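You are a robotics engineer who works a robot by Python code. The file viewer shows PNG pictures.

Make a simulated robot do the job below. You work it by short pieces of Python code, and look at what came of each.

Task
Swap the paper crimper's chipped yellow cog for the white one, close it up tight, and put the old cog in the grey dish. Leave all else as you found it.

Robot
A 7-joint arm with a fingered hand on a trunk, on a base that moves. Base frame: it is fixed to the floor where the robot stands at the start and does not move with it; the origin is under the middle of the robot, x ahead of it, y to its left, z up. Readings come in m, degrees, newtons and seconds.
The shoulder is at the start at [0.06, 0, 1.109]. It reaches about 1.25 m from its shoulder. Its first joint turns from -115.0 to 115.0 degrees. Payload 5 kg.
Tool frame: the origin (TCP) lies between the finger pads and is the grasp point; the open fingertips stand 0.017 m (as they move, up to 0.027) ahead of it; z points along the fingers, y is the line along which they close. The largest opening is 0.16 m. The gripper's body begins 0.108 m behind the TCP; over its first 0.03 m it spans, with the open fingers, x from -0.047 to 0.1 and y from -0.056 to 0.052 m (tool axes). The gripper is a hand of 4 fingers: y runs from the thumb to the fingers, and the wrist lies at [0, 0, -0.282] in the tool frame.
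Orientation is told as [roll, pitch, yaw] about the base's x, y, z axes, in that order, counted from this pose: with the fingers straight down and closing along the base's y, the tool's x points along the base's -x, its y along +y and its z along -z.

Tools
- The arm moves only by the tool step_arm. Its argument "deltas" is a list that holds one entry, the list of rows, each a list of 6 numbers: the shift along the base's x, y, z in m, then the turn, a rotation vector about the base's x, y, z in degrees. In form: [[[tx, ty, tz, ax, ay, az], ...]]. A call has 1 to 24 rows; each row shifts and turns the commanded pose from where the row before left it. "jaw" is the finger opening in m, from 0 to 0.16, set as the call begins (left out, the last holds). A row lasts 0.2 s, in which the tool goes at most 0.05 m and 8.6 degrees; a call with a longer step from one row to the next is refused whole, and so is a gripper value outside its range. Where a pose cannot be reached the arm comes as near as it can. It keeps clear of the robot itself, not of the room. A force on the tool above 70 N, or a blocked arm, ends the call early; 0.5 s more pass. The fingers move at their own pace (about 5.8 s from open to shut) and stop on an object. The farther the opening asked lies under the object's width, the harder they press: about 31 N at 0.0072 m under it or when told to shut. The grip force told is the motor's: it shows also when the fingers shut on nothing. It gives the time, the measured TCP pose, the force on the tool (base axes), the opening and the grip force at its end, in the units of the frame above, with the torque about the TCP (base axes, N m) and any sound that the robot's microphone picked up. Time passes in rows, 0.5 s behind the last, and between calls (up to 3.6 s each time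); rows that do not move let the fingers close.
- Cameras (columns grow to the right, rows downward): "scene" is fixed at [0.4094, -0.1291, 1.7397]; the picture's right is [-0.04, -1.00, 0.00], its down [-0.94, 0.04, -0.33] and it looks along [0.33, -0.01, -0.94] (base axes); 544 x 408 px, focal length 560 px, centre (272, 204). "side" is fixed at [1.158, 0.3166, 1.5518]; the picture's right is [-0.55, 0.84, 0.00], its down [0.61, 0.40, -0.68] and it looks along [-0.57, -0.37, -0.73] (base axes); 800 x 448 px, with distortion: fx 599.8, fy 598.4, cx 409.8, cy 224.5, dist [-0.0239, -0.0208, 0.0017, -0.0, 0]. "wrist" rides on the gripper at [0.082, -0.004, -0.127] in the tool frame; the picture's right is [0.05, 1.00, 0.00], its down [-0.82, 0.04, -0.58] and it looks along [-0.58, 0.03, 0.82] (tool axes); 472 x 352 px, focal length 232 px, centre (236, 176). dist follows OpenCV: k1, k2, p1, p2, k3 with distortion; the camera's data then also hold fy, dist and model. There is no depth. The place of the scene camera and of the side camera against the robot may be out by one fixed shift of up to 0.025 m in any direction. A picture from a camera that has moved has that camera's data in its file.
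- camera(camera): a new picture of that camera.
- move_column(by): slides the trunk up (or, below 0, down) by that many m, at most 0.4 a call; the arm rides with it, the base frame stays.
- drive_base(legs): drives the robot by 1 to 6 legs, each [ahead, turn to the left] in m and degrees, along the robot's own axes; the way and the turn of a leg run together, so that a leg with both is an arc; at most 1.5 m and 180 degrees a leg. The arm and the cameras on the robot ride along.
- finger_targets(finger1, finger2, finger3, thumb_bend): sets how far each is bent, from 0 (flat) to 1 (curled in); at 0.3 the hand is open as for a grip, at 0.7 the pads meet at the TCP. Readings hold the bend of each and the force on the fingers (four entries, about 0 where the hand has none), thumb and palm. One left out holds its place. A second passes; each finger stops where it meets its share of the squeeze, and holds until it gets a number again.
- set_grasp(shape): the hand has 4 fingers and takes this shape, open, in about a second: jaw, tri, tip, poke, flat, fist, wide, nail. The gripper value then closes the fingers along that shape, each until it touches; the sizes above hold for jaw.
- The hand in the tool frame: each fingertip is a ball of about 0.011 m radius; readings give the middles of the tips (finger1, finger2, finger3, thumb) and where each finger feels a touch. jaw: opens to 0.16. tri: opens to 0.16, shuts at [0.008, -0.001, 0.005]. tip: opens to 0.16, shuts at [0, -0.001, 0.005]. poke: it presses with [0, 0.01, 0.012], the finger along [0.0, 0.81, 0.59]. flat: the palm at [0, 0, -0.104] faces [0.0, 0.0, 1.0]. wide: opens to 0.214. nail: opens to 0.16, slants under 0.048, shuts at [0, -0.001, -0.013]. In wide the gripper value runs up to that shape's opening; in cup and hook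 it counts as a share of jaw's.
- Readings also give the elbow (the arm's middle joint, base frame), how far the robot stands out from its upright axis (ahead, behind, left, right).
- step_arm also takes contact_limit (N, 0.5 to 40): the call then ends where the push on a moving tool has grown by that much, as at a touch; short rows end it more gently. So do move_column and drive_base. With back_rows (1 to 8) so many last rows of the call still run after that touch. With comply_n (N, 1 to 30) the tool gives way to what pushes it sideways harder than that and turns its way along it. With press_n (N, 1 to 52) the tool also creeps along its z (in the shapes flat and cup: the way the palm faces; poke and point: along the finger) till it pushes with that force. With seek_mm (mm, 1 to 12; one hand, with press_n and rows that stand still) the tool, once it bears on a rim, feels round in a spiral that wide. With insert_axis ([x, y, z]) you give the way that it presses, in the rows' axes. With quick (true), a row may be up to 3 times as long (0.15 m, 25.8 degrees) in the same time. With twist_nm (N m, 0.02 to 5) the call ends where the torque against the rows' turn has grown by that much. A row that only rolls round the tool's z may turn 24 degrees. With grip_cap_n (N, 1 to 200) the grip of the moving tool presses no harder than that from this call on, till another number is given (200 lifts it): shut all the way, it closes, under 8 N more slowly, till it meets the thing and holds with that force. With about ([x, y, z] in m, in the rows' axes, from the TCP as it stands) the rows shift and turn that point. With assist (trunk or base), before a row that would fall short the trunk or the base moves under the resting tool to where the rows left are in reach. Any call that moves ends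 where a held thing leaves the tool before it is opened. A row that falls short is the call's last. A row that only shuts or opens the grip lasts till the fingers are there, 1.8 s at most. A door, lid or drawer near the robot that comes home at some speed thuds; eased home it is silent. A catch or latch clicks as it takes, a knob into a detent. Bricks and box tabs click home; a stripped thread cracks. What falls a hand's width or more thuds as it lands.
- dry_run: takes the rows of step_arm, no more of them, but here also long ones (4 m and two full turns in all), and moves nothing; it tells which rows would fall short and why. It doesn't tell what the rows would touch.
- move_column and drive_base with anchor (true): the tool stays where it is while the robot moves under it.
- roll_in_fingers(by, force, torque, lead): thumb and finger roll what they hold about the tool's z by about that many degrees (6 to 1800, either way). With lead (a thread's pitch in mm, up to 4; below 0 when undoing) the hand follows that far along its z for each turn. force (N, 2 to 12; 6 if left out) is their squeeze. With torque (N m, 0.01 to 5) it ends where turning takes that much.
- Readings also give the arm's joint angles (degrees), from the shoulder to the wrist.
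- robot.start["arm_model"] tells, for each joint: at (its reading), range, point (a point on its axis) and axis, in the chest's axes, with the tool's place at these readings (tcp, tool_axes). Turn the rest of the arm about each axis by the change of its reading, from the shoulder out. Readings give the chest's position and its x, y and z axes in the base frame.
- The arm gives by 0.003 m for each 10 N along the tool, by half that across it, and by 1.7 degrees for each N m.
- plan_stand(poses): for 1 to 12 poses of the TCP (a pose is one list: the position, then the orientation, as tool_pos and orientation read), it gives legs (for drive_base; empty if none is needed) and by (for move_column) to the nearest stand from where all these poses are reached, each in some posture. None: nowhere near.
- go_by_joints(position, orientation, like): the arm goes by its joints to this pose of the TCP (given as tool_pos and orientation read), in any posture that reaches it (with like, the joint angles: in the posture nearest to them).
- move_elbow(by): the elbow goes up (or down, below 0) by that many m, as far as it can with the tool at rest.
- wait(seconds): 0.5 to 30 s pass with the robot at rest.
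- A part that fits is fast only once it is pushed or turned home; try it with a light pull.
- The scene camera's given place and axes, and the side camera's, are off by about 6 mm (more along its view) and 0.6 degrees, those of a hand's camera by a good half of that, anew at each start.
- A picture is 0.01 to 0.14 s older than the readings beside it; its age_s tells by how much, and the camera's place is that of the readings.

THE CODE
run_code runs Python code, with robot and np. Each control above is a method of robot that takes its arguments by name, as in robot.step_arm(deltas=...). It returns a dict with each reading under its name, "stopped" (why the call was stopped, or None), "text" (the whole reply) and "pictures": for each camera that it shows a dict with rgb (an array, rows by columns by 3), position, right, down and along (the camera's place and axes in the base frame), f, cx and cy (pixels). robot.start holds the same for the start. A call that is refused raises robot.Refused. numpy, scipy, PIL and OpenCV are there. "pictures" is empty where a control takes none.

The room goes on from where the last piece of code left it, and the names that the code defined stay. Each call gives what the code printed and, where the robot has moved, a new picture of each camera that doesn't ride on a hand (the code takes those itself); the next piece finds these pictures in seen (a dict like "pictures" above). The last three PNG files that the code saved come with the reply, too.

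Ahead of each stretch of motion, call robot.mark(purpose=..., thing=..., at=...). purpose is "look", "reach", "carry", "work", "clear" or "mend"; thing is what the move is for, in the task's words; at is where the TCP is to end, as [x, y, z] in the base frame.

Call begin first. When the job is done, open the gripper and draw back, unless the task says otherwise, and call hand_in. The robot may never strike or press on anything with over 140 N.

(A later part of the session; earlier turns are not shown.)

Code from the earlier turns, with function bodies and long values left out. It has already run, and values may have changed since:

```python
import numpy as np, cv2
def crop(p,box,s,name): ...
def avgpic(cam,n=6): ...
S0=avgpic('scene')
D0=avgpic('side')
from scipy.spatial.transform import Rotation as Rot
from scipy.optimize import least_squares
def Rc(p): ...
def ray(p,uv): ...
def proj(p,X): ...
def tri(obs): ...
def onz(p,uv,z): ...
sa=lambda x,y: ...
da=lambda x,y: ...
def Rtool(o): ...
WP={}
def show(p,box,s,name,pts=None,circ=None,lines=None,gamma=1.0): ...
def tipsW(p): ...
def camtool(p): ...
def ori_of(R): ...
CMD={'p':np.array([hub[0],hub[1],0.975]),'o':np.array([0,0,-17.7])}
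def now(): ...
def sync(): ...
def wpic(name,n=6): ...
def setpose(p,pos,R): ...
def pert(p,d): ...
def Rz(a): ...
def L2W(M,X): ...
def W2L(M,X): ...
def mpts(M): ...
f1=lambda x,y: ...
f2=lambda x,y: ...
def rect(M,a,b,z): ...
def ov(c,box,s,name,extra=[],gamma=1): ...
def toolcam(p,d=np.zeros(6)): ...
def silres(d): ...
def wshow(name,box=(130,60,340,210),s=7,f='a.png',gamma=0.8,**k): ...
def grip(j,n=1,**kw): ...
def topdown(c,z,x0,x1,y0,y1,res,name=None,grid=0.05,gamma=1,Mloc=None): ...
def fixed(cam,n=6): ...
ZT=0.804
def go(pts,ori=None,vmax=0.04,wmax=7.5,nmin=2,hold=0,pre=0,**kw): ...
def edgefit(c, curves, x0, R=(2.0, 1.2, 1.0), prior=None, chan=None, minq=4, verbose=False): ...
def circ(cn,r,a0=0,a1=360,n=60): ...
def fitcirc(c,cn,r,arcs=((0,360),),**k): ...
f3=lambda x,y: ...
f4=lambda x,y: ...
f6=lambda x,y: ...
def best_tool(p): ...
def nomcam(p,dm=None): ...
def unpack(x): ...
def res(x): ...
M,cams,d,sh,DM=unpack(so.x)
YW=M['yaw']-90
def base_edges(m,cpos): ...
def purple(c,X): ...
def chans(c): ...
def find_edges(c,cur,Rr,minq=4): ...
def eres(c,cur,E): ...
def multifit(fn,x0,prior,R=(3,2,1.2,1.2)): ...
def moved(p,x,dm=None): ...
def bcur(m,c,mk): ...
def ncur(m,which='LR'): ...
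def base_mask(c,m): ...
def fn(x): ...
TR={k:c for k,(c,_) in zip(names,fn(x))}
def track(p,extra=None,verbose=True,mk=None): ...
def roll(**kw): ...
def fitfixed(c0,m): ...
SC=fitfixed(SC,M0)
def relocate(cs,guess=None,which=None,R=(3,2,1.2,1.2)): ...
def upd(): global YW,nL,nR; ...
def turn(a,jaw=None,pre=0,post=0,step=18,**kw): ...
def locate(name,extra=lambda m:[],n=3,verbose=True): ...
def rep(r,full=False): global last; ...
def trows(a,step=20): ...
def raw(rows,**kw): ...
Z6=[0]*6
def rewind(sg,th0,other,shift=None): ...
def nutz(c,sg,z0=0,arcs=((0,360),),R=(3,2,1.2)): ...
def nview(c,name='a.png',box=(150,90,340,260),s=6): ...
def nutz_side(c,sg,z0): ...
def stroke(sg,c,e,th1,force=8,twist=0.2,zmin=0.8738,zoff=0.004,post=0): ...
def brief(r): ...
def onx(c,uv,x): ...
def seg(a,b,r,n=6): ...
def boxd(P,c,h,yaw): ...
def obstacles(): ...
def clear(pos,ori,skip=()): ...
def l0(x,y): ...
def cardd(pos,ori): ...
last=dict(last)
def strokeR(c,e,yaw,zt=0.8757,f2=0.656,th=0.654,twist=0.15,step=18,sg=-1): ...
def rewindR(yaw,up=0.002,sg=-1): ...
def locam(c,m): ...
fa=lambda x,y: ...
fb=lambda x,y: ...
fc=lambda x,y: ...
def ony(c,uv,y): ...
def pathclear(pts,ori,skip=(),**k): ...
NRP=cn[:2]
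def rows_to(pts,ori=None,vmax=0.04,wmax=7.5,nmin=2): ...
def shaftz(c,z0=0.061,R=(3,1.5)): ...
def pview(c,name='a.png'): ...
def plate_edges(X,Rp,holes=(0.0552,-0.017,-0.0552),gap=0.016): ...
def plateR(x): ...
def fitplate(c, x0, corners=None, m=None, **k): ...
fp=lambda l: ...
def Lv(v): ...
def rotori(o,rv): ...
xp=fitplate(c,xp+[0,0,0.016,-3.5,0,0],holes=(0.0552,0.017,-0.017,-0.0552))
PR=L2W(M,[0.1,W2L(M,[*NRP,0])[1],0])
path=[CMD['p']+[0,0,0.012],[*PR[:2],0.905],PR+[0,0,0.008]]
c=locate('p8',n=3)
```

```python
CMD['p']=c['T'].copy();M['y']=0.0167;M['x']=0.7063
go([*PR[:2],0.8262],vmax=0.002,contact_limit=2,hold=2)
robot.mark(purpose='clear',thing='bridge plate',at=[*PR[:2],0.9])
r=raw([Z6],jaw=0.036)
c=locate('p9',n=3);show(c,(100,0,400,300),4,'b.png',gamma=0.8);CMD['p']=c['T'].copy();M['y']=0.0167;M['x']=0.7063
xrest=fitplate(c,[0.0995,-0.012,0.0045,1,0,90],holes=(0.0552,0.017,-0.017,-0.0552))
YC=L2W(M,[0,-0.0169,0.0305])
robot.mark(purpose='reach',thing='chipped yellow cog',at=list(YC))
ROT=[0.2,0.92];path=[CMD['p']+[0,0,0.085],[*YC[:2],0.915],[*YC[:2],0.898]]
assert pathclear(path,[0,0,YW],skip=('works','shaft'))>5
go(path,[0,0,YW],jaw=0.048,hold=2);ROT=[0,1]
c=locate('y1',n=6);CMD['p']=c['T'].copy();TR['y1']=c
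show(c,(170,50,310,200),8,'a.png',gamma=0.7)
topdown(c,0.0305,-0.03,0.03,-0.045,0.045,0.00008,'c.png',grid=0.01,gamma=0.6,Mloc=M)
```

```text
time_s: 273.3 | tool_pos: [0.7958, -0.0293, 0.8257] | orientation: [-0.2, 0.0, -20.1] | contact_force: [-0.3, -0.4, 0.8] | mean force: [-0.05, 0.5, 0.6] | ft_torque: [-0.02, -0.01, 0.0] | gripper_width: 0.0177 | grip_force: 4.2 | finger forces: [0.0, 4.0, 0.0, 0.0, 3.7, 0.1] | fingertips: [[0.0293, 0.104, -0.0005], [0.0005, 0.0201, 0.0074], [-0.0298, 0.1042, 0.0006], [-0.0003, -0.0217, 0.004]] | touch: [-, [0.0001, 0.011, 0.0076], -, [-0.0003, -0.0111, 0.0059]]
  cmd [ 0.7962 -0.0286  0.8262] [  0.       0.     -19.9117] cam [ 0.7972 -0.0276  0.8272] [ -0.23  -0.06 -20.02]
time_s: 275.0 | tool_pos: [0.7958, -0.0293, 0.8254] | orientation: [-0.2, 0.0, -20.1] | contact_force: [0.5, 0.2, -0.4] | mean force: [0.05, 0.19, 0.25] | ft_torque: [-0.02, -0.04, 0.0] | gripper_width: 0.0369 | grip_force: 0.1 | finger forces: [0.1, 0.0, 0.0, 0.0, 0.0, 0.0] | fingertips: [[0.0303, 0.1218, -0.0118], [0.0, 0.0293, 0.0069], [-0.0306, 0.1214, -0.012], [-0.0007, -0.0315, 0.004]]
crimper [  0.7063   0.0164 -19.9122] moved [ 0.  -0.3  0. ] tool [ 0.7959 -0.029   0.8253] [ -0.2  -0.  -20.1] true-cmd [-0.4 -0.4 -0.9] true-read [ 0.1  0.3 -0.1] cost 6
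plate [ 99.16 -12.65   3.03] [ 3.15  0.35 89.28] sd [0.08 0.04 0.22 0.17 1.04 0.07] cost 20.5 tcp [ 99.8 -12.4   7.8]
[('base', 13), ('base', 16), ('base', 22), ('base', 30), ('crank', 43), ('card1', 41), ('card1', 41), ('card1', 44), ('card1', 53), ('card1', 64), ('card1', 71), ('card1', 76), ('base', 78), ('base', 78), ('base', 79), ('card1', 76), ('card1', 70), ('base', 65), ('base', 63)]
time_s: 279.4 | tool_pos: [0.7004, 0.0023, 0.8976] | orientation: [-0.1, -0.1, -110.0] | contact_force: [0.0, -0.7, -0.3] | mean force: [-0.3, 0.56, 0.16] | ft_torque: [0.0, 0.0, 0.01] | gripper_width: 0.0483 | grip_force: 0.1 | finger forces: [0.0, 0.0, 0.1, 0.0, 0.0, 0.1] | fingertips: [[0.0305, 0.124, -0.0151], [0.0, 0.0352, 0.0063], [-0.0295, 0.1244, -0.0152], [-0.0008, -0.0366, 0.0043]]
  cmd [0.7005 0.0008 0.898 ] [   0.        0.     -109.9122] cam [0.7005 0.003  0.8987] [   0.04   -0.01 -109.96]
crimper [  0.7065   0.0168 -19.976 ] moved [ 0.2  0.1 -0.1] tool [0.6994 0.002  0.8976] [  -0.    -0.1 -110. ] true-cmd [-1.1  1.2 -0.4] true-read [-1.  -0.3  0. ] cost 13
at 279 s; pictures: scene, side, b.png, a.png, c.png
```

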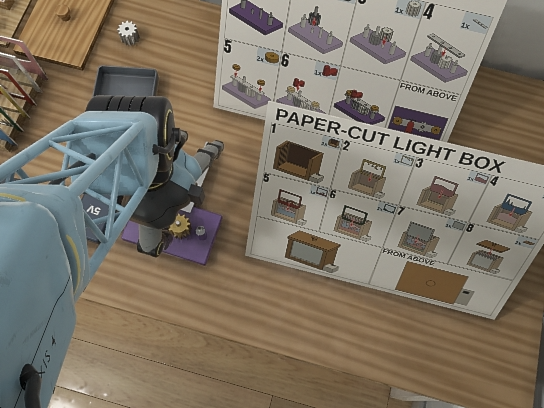

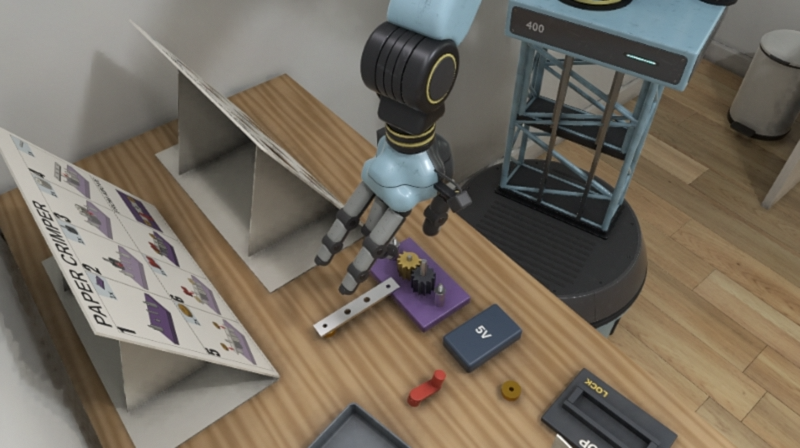

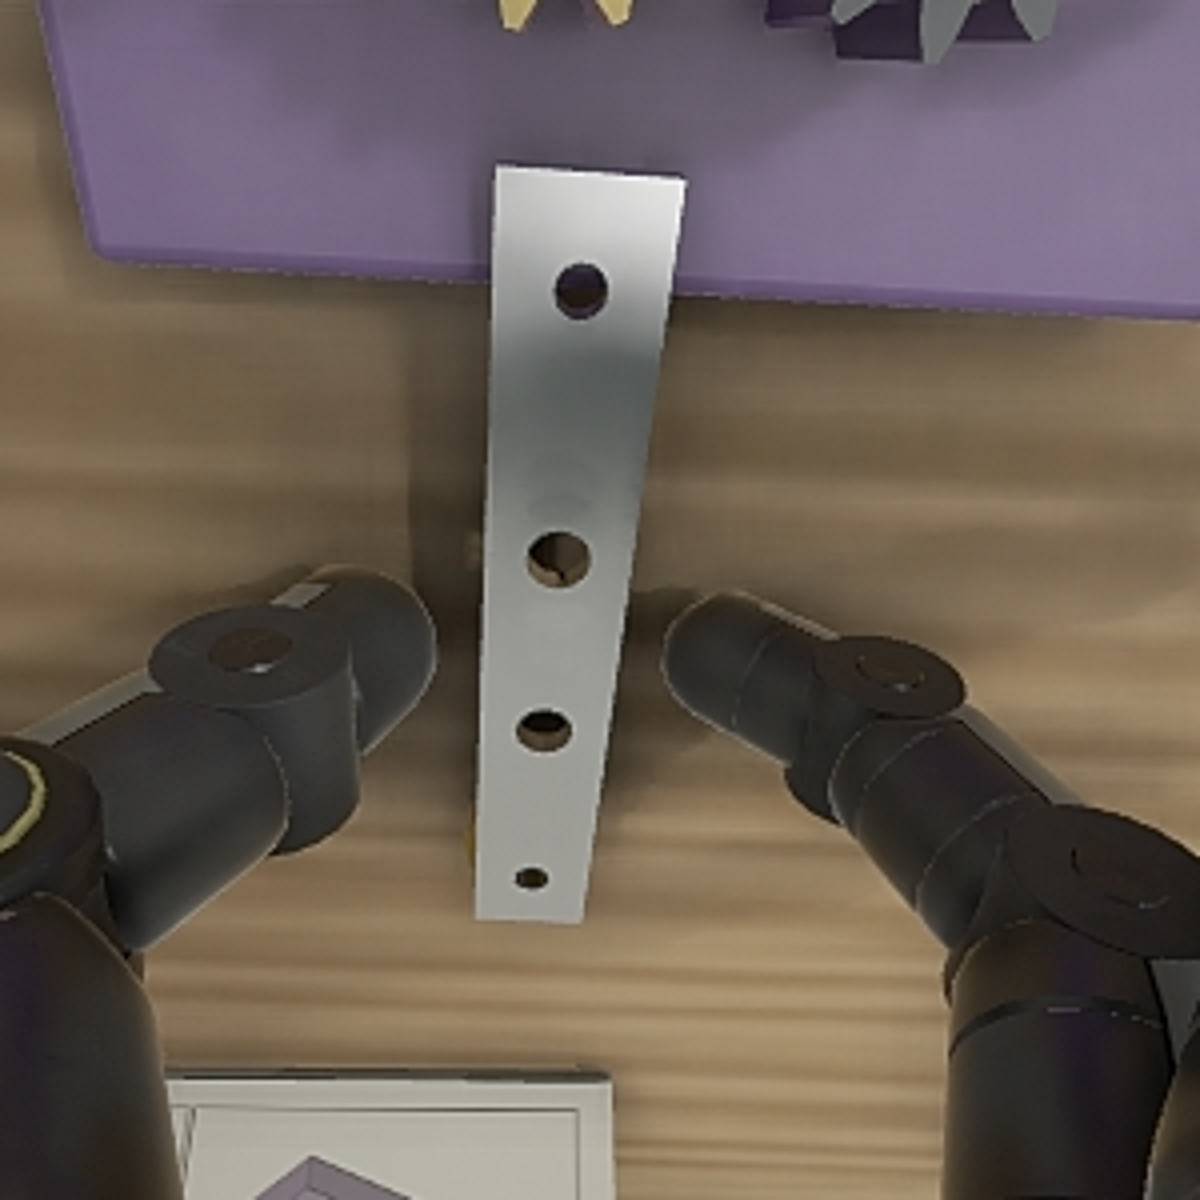

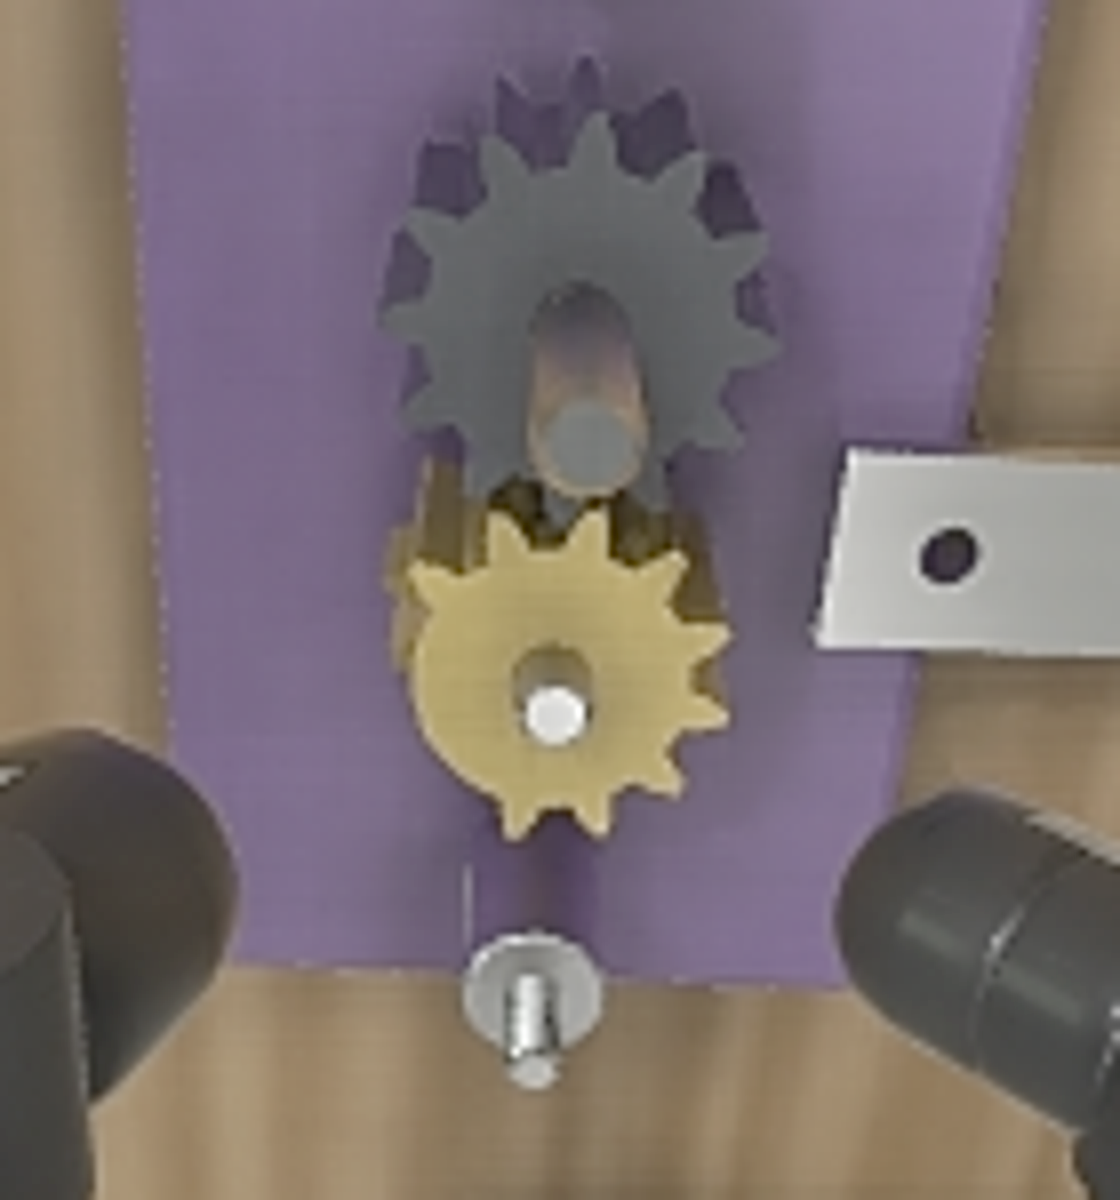

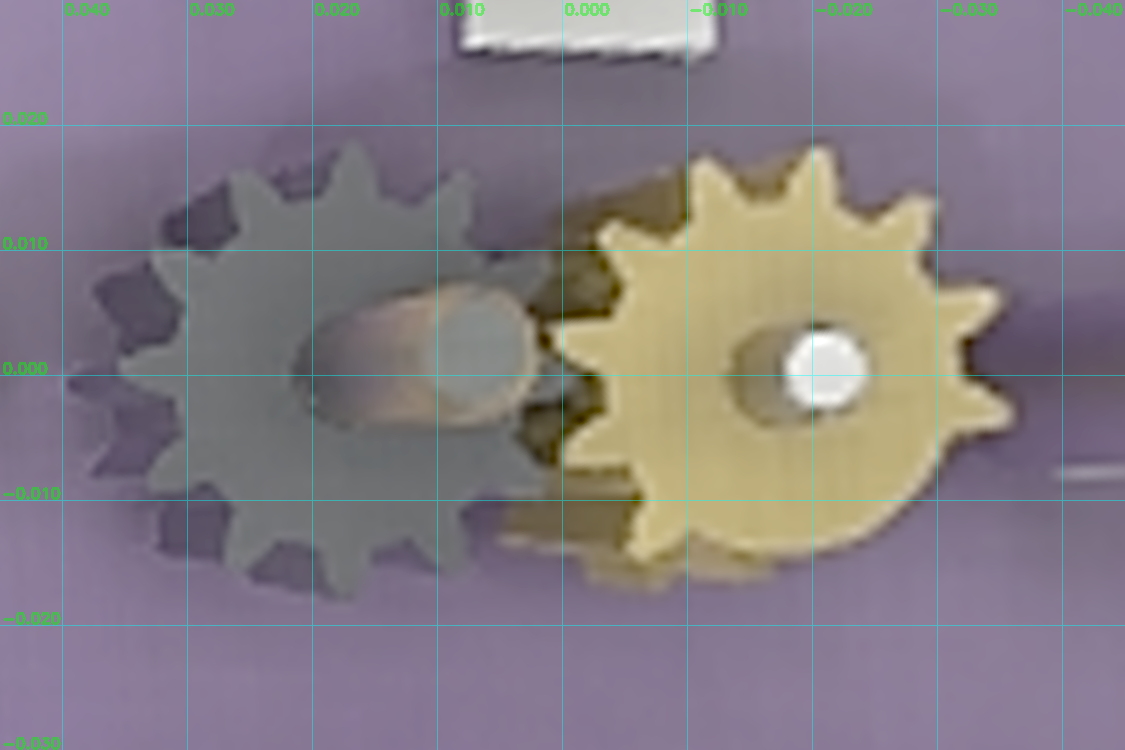

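```python
YG=L2W(M,[0.0014,-0.0171,0.0305])
go(YG,[0,0,YW+4],vmax=0.014,jaw=0.046,hold=2)
c=locate('y2',n=4);CMD['p']=c['T'].copy();YG=L2W(M,[0.0014,-0.0171,0.0305]);e=YG-c['T'];print(e)
r=raw(([list(0.8*e)+[0,0,0]] if np.linalg.norm(e[:2])>0.0007 else [])+[Z6]*4,jaw=0.0,grip_cap_n=9)
c=locate('y3',n=4);show(c,(150,60,340,260),6,'a.png',gamma=0.7)
```

```text
time_s: 281.1 | tool_pos: [0.7027, -0.0004, 0.8478] | orientation: [-0.2, -0.1, -106.3] | contact_force: [-0.4, -0.9, -0.6] | mean force: [0.42, 0.23, 0.3] | ft_torque: [-0.04, 0.01, 0.02] | gripper_width: 0.0455 | grip_force: 0.1 | finger forces: [0.0, 0.0, 0.0, 0.0, 0.0, 0.0] | fingertips: [[0.0305, 0.124, -0.0151], [0.0001, 0.0326, 0.0049], [-0.0295, 0.1244, -0.0152], [0.0004, -0.0358, 0.0036]]
  cmd [0.7019 0.0002 0.848 ] [   0.       0.    -105.976] cam [0.7017 0.0008 0.85  ] [  -0.12   -0.15 -106.17]
crimper [  0.7063   0.0169 -20.0945] moved [-0.1  0.2 -0.1] tool [0.7021 0.0003 0.8486] [  -0.2   -0.1 -106.2] true-cmd [0.2 0.1 0.7] true-read [-0.6  0.7  0.8] cost 12
[-0.0004  0.     -0.0007]
time_s: 283.2 | tool_pos: [0.7025, -0.0008, 0.8478] | orientation: [-0.2, -0.1, -106.3] | contact_force: [-0.1, 1.6, -0.7] | mean force: [-0.15, 0.88, 0.2] | ft_torque: [-0.02, 0.0, -0.02] | gripper_width: 0.0272 | grip_force: 8.9 | finger forces: [0.0, 7.5, 0.1, 0.0, 8.1, 0.1] | fingertips: [[0.0307, 0.1022, 0.0018], [0.0001, 0.0243, 0.0064], [-0.0306, 0.102, 0.0022], [0.0002, -0.0255, 0.0044]] | touch: [-, [-0.0014, 0.0173, 0.0067], -, [0.0006, -0.0151, 0.004]]
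crimper [  0.7064   0.0169 -20.0706] moved [ 0.1 -0.1  0. ] tool [ 0.702  -0.0002  0.8486] [  -0.2   -0.1 -106.2] true-cmd [-0.1 -0.5  0. ] true-read [-0.5  0.6  0.8] cost 11
at 283 s; pictures: scene, side, a.png
```

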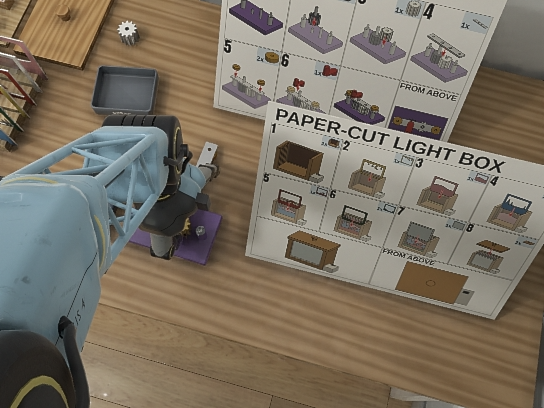

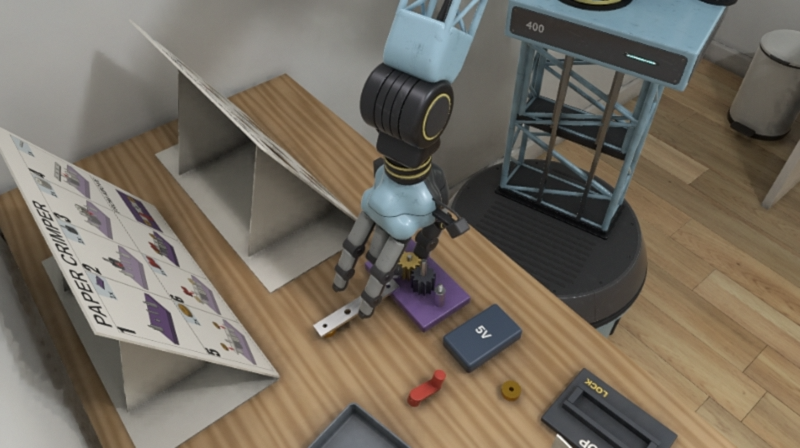

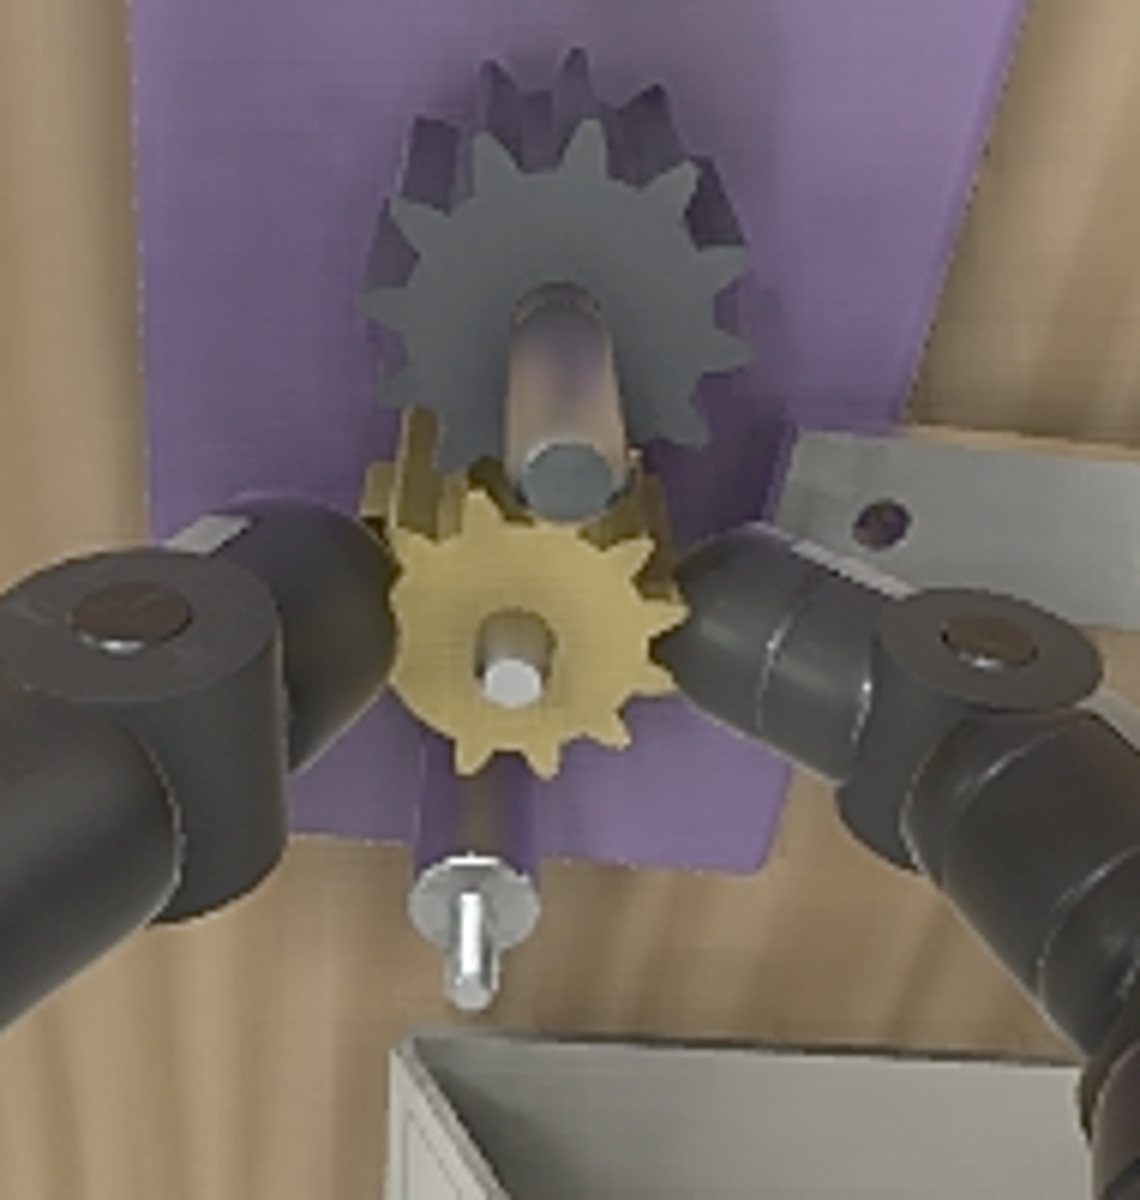

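```python
CMD['p']=c['T'].copy()
robot.mark(purpose='work',thing='chipped yellow cog',at=list(CMD['p']+[0,0,0.05]))
go(CMD['p']+[0,0.0003,0.02],vmax=0.004,contact_limit=5,hold=2)
c=locate('y4',n=3);pview(c);e=(YG-c['T'])*[1,1,0];CMD['p']=c['T'].copy();print(e,shaftz(c))
if not last['stopped'] and abs(shaftz(c)[0]-61)<2.5:
    go(CMD['p']+0.6*e+[0,0,0.028],vmax=0.005,contact_limit=5)
    c=locate('y5',n=3);pview(c,'b.png');CMD['p']=c['T'].copy()
show(c['fx'][1],(360,200,480,330),8,'c.png',gamma=0.8,circ=[(L2W(M,[0,0.0169,0.061]),0.0035)])
q=dict(SC);q['rgb']=S0['rgb']
for z in (0.83,0.835,0.84):
    print(z,[onz(q,(80+x/9,10+y/9),z)[:2] for x,y in [(171,498),(693,530),(632,910),(101,874)]])
print('foot',[onz(q,(80+x/9,10+y/9),ZT)[:2] for x,y in [(653,972),(145,940)]])
WC=onz(q,(80+423/9,10+169/9),ZT+0.030);print(WC)
```

```text
time_s: 285.4 | tool_pos: [0.7029, 0.0002, 0.8684] | orientation: [-0.2, -0.1, -106.3] | contact_force: [-0.2, -1.2, -0.2] | mean force: [-0.28, -0.2, -0.52] | ft_torque: [0.03, 0.02, -0.01] | gripper_width: 0.0268 | grip_force: 9.3 | finger forces: [0.1, 8.1, 0.1, 0.0, 8.3, 0.1] | fingertips: [[0.03, 0.0997, 0.0029], [0.0001, 0.0243, 0.0064], [-0.0303, 0.0989, 0.003], [0.0002, -0.0255, 0.0044]] | touch: [-, [-0.0012, 0.0159, 0.0061], -, [0.0002, -0.015, 0.0043]]
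  cmd [0.702  0.0001 0.8686] [   0.       0.    -105.976] cam [0.7028 0.0007 0.8685] [  -0.11   -0.18 -106.15]
crimper [  0.7064   0.0167 -20.0679] moved [ 0.  -0.1  0. ] tool [0.7026 0.0004 0.8675] [  -0.2   -0.1 -106.2] true-cmd [ 0.6  0.3 -1.1] true-read [-0.3  0.2 -0.9] cost 10
[-0.0009 -0.     -0.    ] [61.9148  0.1094]
time_s: 287.3 | tool_pos: [0.703, 0.0008, 0.8959] | orientation: [-0.2, 0.0, -106.3] | contact_force: [0.4, -0.9, -0.9] | ft_torque: [0.03, 0.0, -0.05] | gripper_width: 0.0268 | grip_force: 8.8 | finger forces: [0.1, 8.1, 0.0, 0.0, 7.9, 0.2] | fingertips: [[0.03, 0.0997, 0.0029], [0.0001, 0.0243, 0.0064], [-0.0303, 0.0989, 0.003], [0.0002, -0.0255, 0.0044]] | touch: [-, [-0.0016, 0.0164, 0.0062], -, [-0.0003, -0.015, 0.0036]]
  cmd [0.7021 0.0004 0.8955] [   0.       0.    -105.976] cam [0.7021 0.0029 0.8969] [  -0.19   -0.15 -106.1 ]
crimper [  0.7062   0.0165 -20.0027] moved [-0.2 -0.2  0.1] tool [0.7025 0.0011 0.8959] [  -0.2   -0.1 -106.2] true-cmd [0.4 0.7 0.3] true-read [-0.5  0.3 -0. ] cost 9
0.83 [array([1.0223, 0.1548]), array([1.0103, 0.0472]), array([0.9224, 0.0572]), array([0.9349, 0.1636])]
0.835 [array([1.0189, 0.1532]), array([1.007 , 0.0462]), array([0.9196, 0.0561]), array([0.932 , 0.1619])]
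0.84 [array([1.0155, 0.1516]), array([1.0037, 0.0452]), array([0.9168, 0.055 ]), array([0.9291, 0.1602])]
foot [array([0.9226, 0.0581]), array([0.9342, 0.1623])]
[1.0984 0.1054 0.834 ]
at 287 s; pictures: scene, side, a.png, b.png, c.png
```

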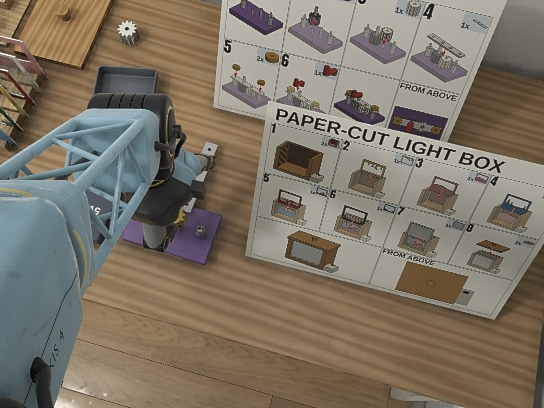

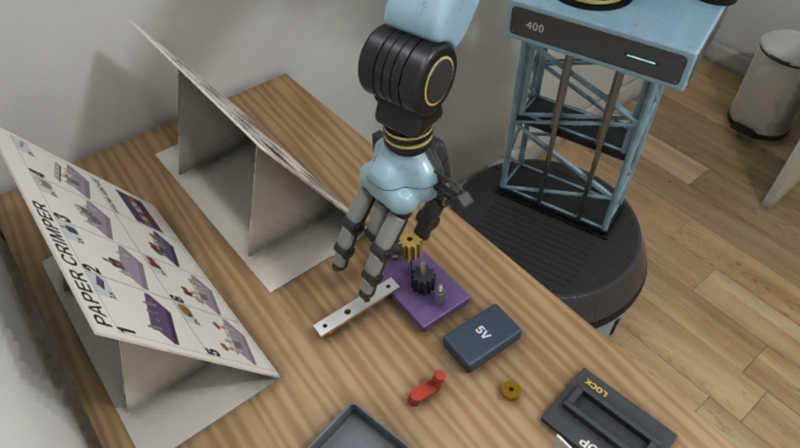

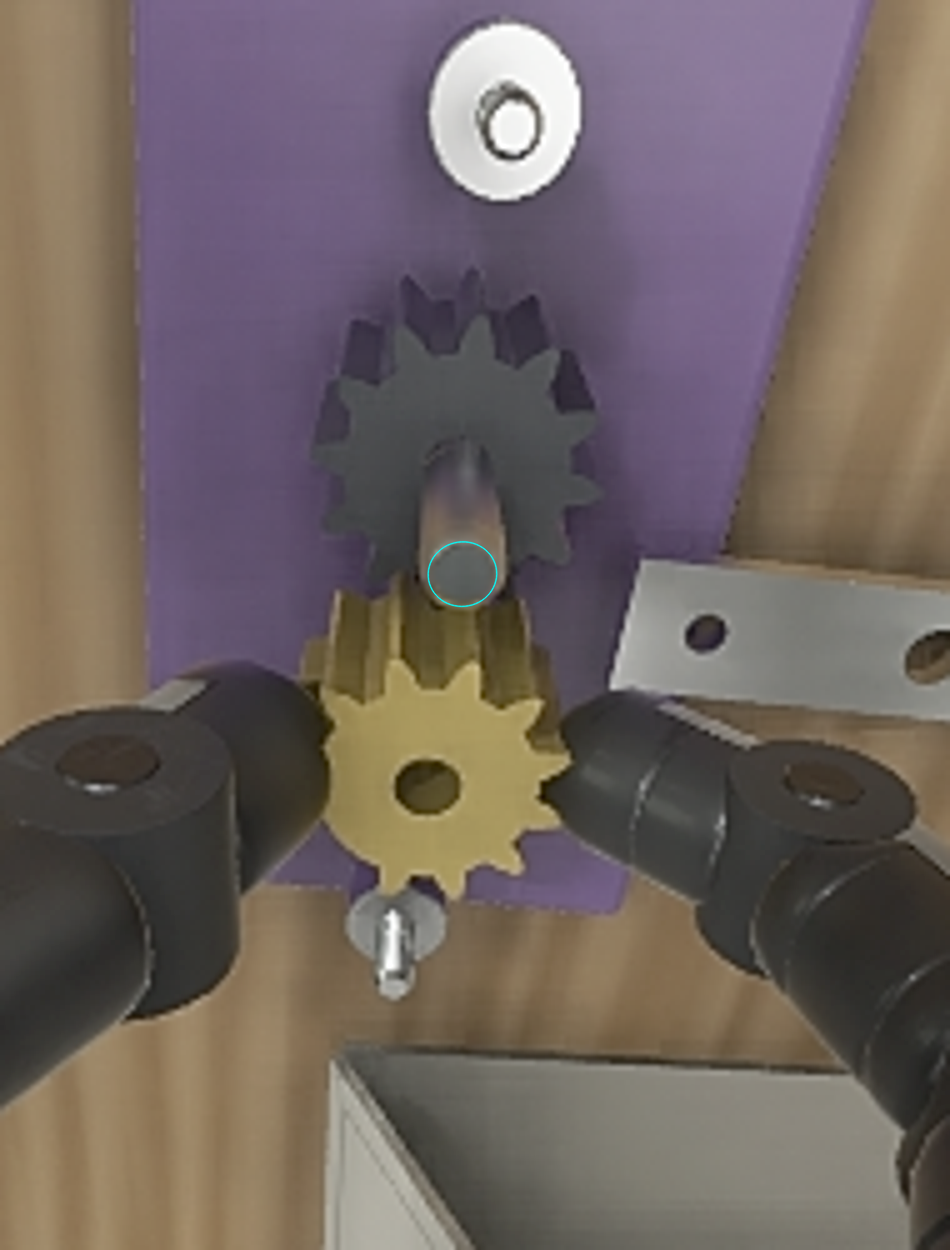

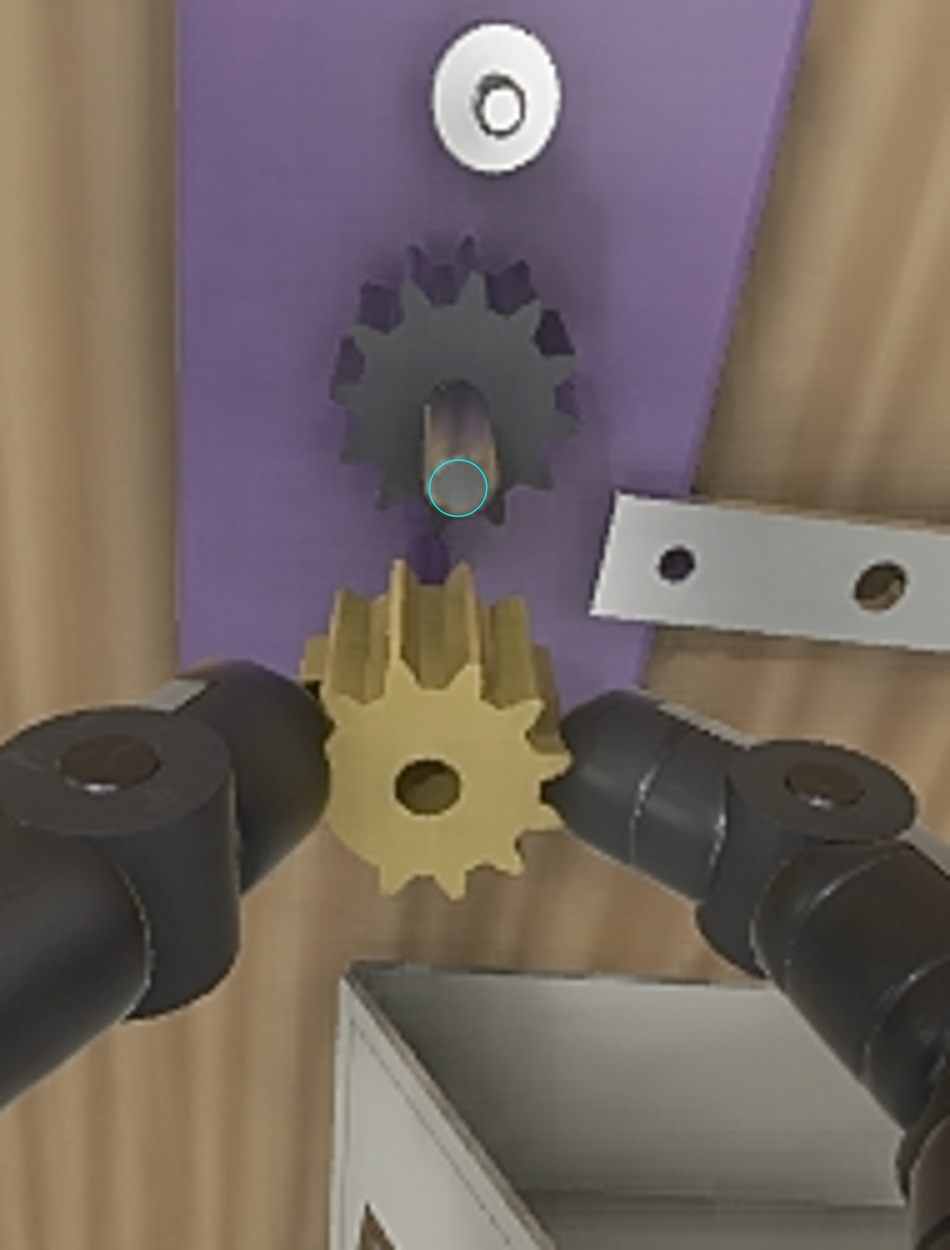

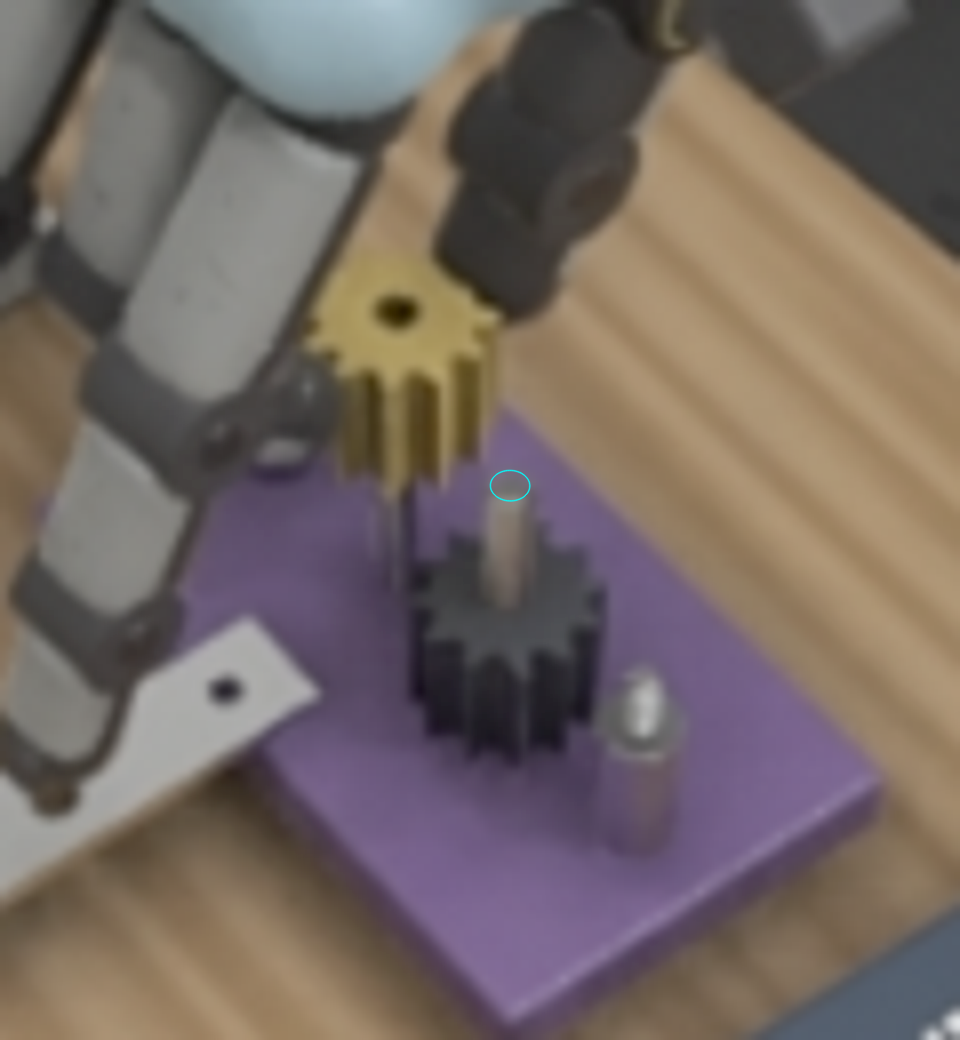

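```python
DISH=np.array([0.971,0.105])
poses=[[*DISH,0.837,0,0,-36],[*DISH,0.89,0,0,-36]]
print(robot.plan_stand(poses=poses)['text'])
poses+=[[*WC[:2],0.834,0,0,-60],[*WC[:2],0.89,0,0,-60],[0.70,0,0.85,0,0,-110],[0.72,0.07,0.87,0,0,-160],[0.687,-0.035,0.87,0,0,50]]
print(robot.plan_stand(poses=poses)['text'])
print(last['text'])
# table leg on the floor
for uv in [(391,387),(398,400),(420,395),(455,403)]: print(onz(SC,uv,0.0),onz(SC,uv,0.76))
print([onz(SC,uv,ZT) for uv in [(0,274),(200,330),(400,388)]])
show(S0,(340,340,544,408),6,'a.png');show(WP['n1'],(0,0,160,260),5,'b.png',gamma=0.6);show(D0,(400,100,700,400),4,'c.png',gamma=0.6)
```

```text
legs: [[0.15, 0.0]]
by: 0.0
legs: [[0.0, 26.6], [0.3354, 0.0], [0.0, -26.6]]
by: 0.0
time_s: 287.3
tool_pos: [0.703, 0.0008, 0.8959]
orientation: [-0.2, 0.0, -106.3]
contact_force: [0.4, -0.9, -0.9]
ft_torque: [0.03, 0.0, -0.05]
gripper_width: 0.0268
grip_force: 8.8
shape: tip
bend: [0.23, 0.64, 0.23, 0.63]
finger forces: [0.1, 8.1, 0.0, 0.0, 7.9, 0.2]
fingertips: [[0.03, 0.0997, 0.0029], [0.0001, 0.0243, 0.0064], [-0.0303, 0.0989, 0.003], [0.0002, -0.0255, 0.0044]]
touch: [-, [-0.0016, 0.0164, 0.0062], -, [-0.0003, -0.015, 0.0036]]
joint angles: [-2.9, 33.7, -3.7, 106.1, 3.2, 40.5, 13.6]
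elbow: [0.372, 0.012, 1.4997]
joints allow a turn about the tool's z of: [210.0, -240.0]
trunk travel left (down, up): [-0.465, 0.525]
robot x, y, heading: [0.0038, -0.0005, -0.1]
stands out: [0.822, 0.31, 0.35, 0.35]
chest position: [-0.0005, 0.0008, 1.11]
chest axes: [[1.0, 0.0, 0.0], [0.0, 1.0, -0.0001], [0.0, 0.0001, 1.0]]
[ 0.448  -0.4948  0.    ] [ 0.4348 -0.3367  0.76  ]
[ 0.4113 -0.511   0.    ] [ 0.4143 -0.3458  0.76  ]
[ 0.4222 -0.5768  0.    ] [ 0.4204 -0.3826  0.76  ]
[ 0.396  -0.6756  0.    ] [ 0.4057 -0.4379  0.76  ]
[array([0.6405, 0.3035, 0.804 ]), array([ 0.5345, -0.0292,  0.804 ]), array([ 0.432 , -0.3414,  0.804 ])]
at 287 s; pictures: scene, side, a.png, b.png, c.png
```

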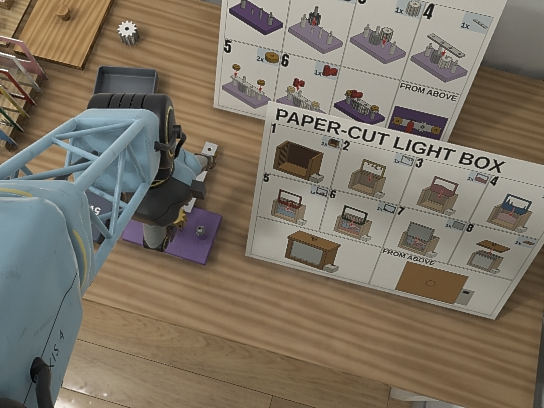

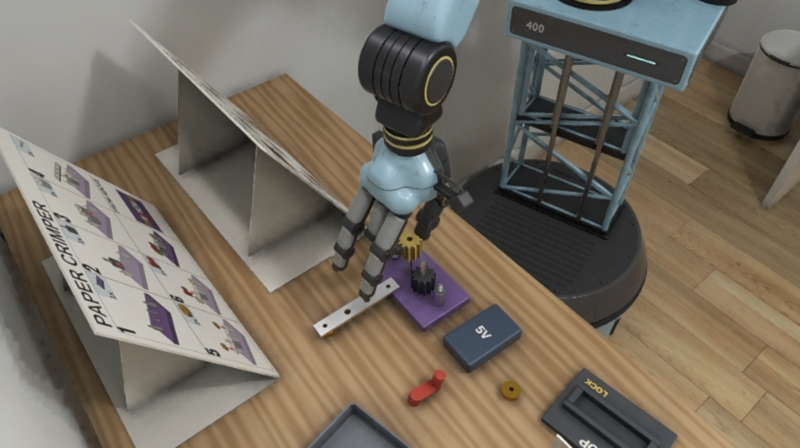

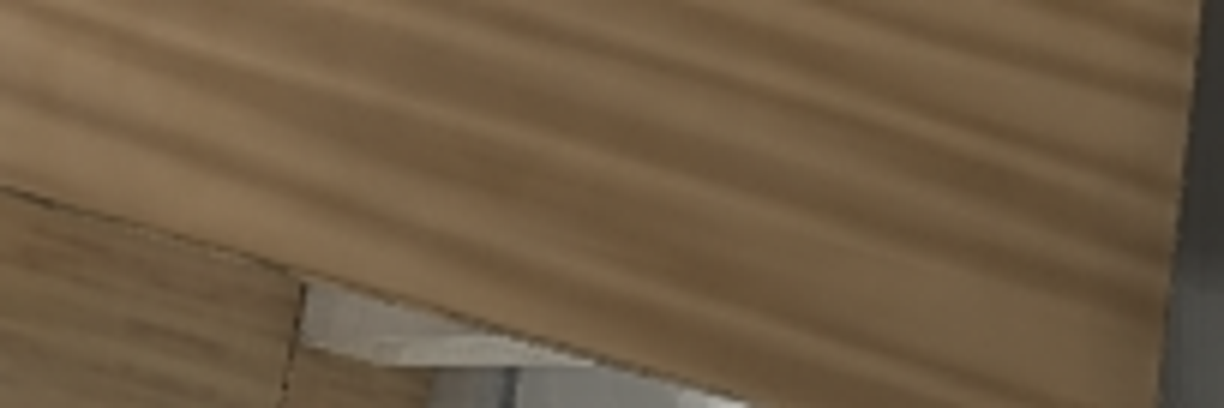

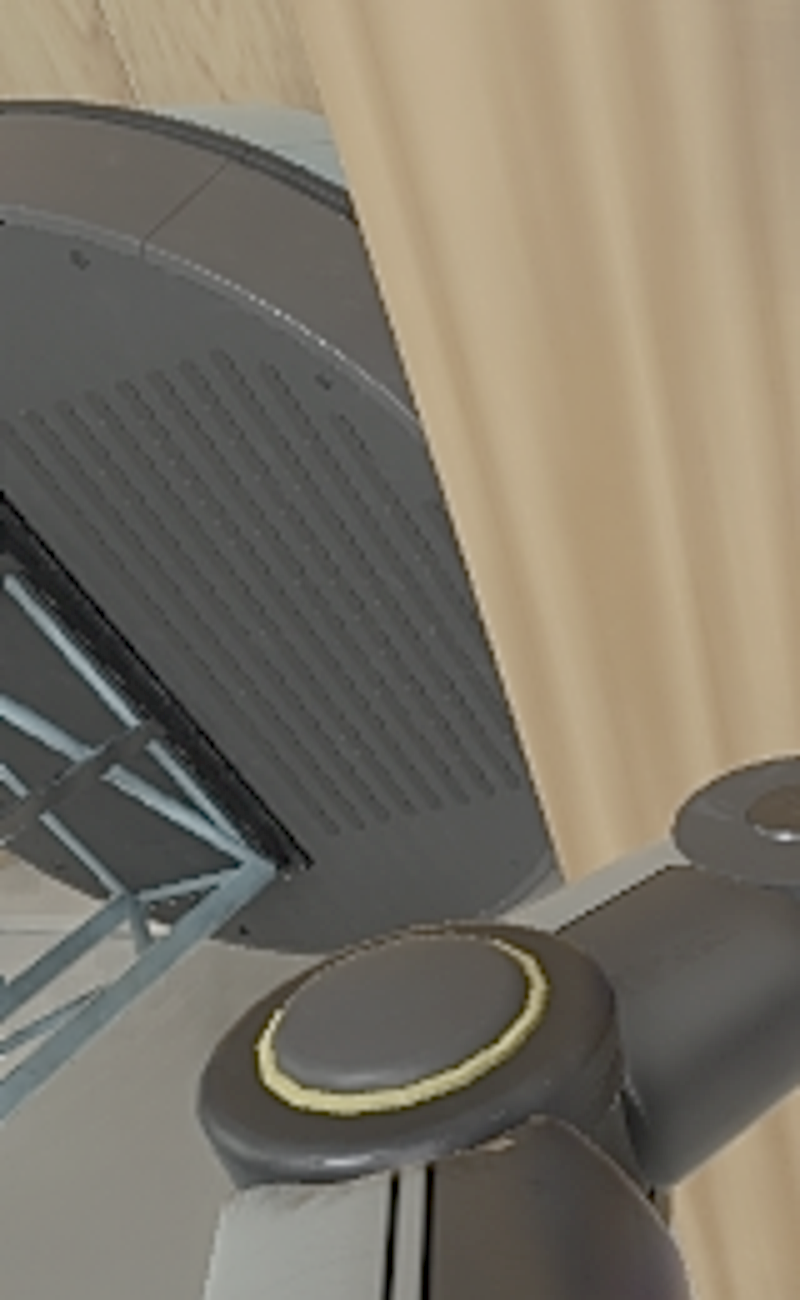

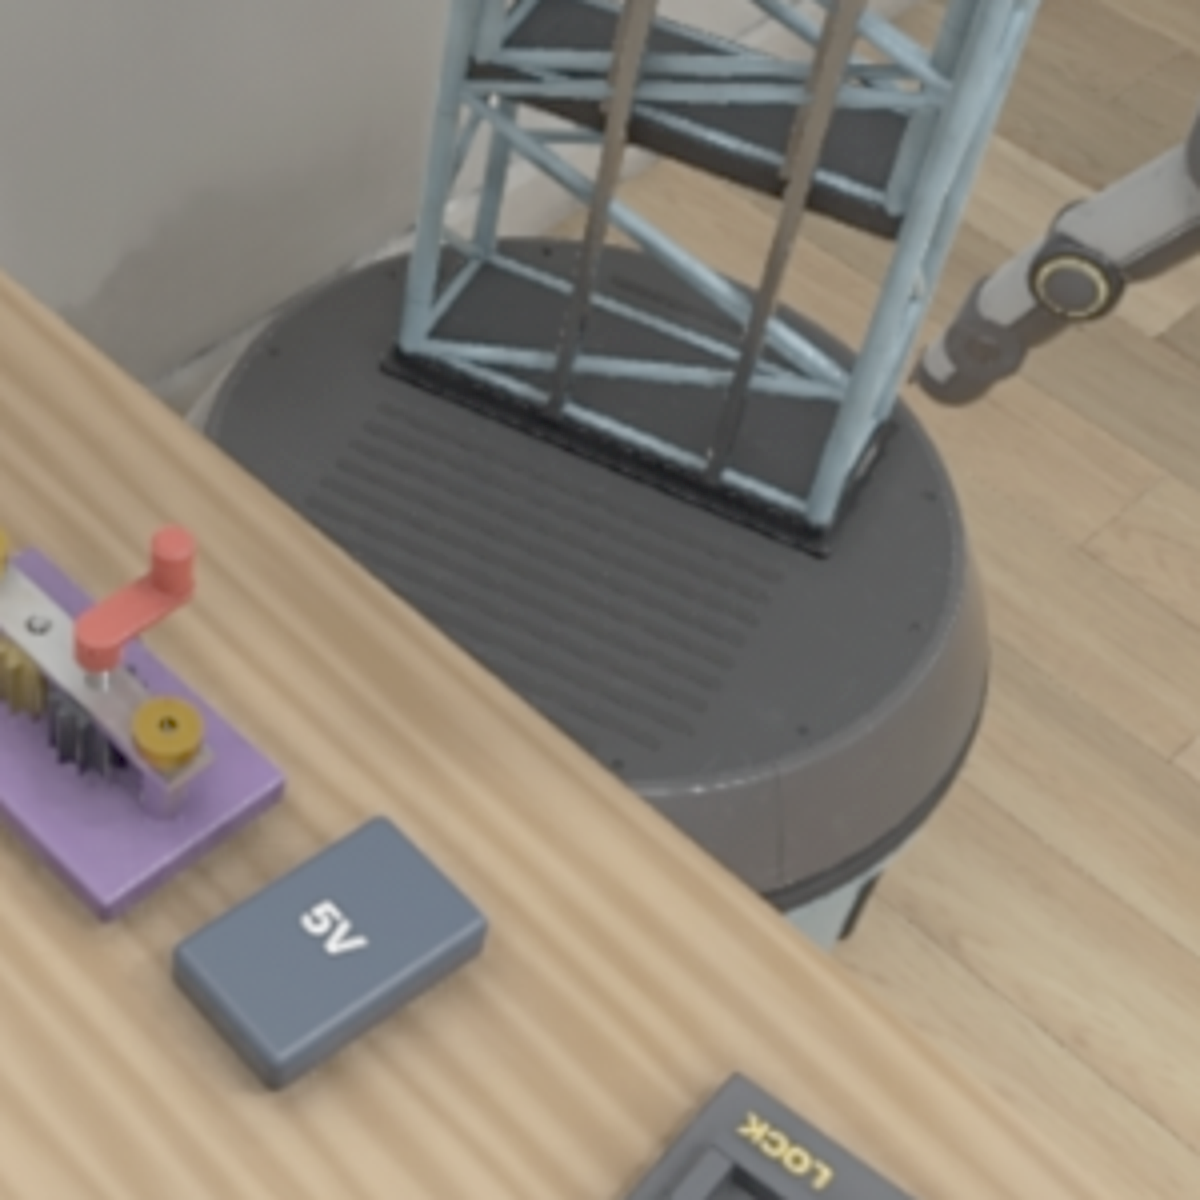

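```python
robot.mark(purpose='carry',thing='chipped yellow cog',at=[*DISH,0.837])
ROT=[0.15,1];path=[CMD['p']+[0,0,0.028],[DISH[0]-0.2,DISH[1],0.92]]
assert pathclear(path,[0,0,-38],skip=('works','shaft'))>15
print([clear([DISH[0]-d,DISH[1],0.92],[0,0,-38]) [0] for d in (0.15,0.1,0.05,0,-0.02)],clear([*DISH,0.837],[0,0,-38]))
go(path,[0,0,-38]);ROT=[0,1]
r=robot.drive_base(legs=[[0.2,0]]);rep(r,True);print(r['robot x, y, heading'],r['joint angles']);t,o=now();print(t,o)
CMD['p']=np.array(r['tool_pos']);CMD['o']=np.array([0,0,r['orientation'][2]])
p=wpic('d1',4);c=moved(p,np.zeros(6))
DR=np.array([[1.0205,0.154,0.8325],[1.0087,0.0467,0.8325],[0.921,0.0567,0.8325],[0.9335,0.1628,0.8325],[1.0205,0.154,0.8325]])
show(c,(0,0,472,352),3,'a.png',lines=[DR],circ=[(WC,0.0185)],gamma=0.8)
```

```text
[('base', 64), ('base', 74), ('card1', 83), ('base', 88), ('base', 87), ('crank', 80), ('crank', 72), ('crank', 69), ('crank', 69), ('crank', 68), ('crank', 67), ('crank', 69), ('crank', 70)]
[('works', 61), ('rack', 52), ('rack', 35), ('rack', 19), ('rack', 23)] [('dish', -17), ('lid', 14), ('rack', 19)]
time_s: 290.2 | tool_pos: [0.7736, 0.1043, 0.9226] | orientation: [-0.2, 0.0, -38.1] | contact_force: [-1.1, -0.2, 0.1] | ft_torque: [0.01, -0.01, 0.01] | gripper_width: 0.0268 | grip_force: 9.6 | finger forces: [0.0, 8.1, 0.1, 0.1, 8.0, 0.1] | fingertips: [[0.03, 0.0997, 0.0029], [0.0001, 0.0243, 0.0064], [-0.0303, 0.0989, 0.003], [0.0002, -0.0255, 0.0044]] | touch: [-, [-0.0007, 0.0169, 0.0059], -, [-0.0002, -0.0148, 0.0033]]
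  cmd [0.771 0.105 0.92 ] [  0.   0. -38.] cam [0.7723 0.1057 0.9217] [ -0.24  -0.18 -38.04]
time_s: 291.9 | tool_pos: [0.9732, 0.1122, 0.921] | orientation: [-0.3, -0.1, -37.7] | contact_force: [-0.4, -0.3, 0.3] | ft_torque: [0.0, -0.01, 0.0] | gripper_width: 0.0268 | grip_force: 8.4 | finger forces: [0.0, 8.2, 0.1, 0.0, 7.9, 0.0] | fingertips: [[0.03, 0.0997, 0.0029], [0.0001, 0.0243, 0.0064], [-0.0303, 0.0989, 0.003], [0.0002, -0.0255, 0.0044]] | touch: [-, [-0.0015, 0.0179, 0.0056], -, [-0.0004, -0.0147, 0.0039]]
[0.2023, 0.0009, 0.4] [0.5, 39.2, 12.8, 92.5, -10.9, 49.7, -35.1]
[0.9731 0.1129 0.9234] [ -0.2491  -0.1075 -37.7001]
at 292 s; pictures: scene, side, a.png
```

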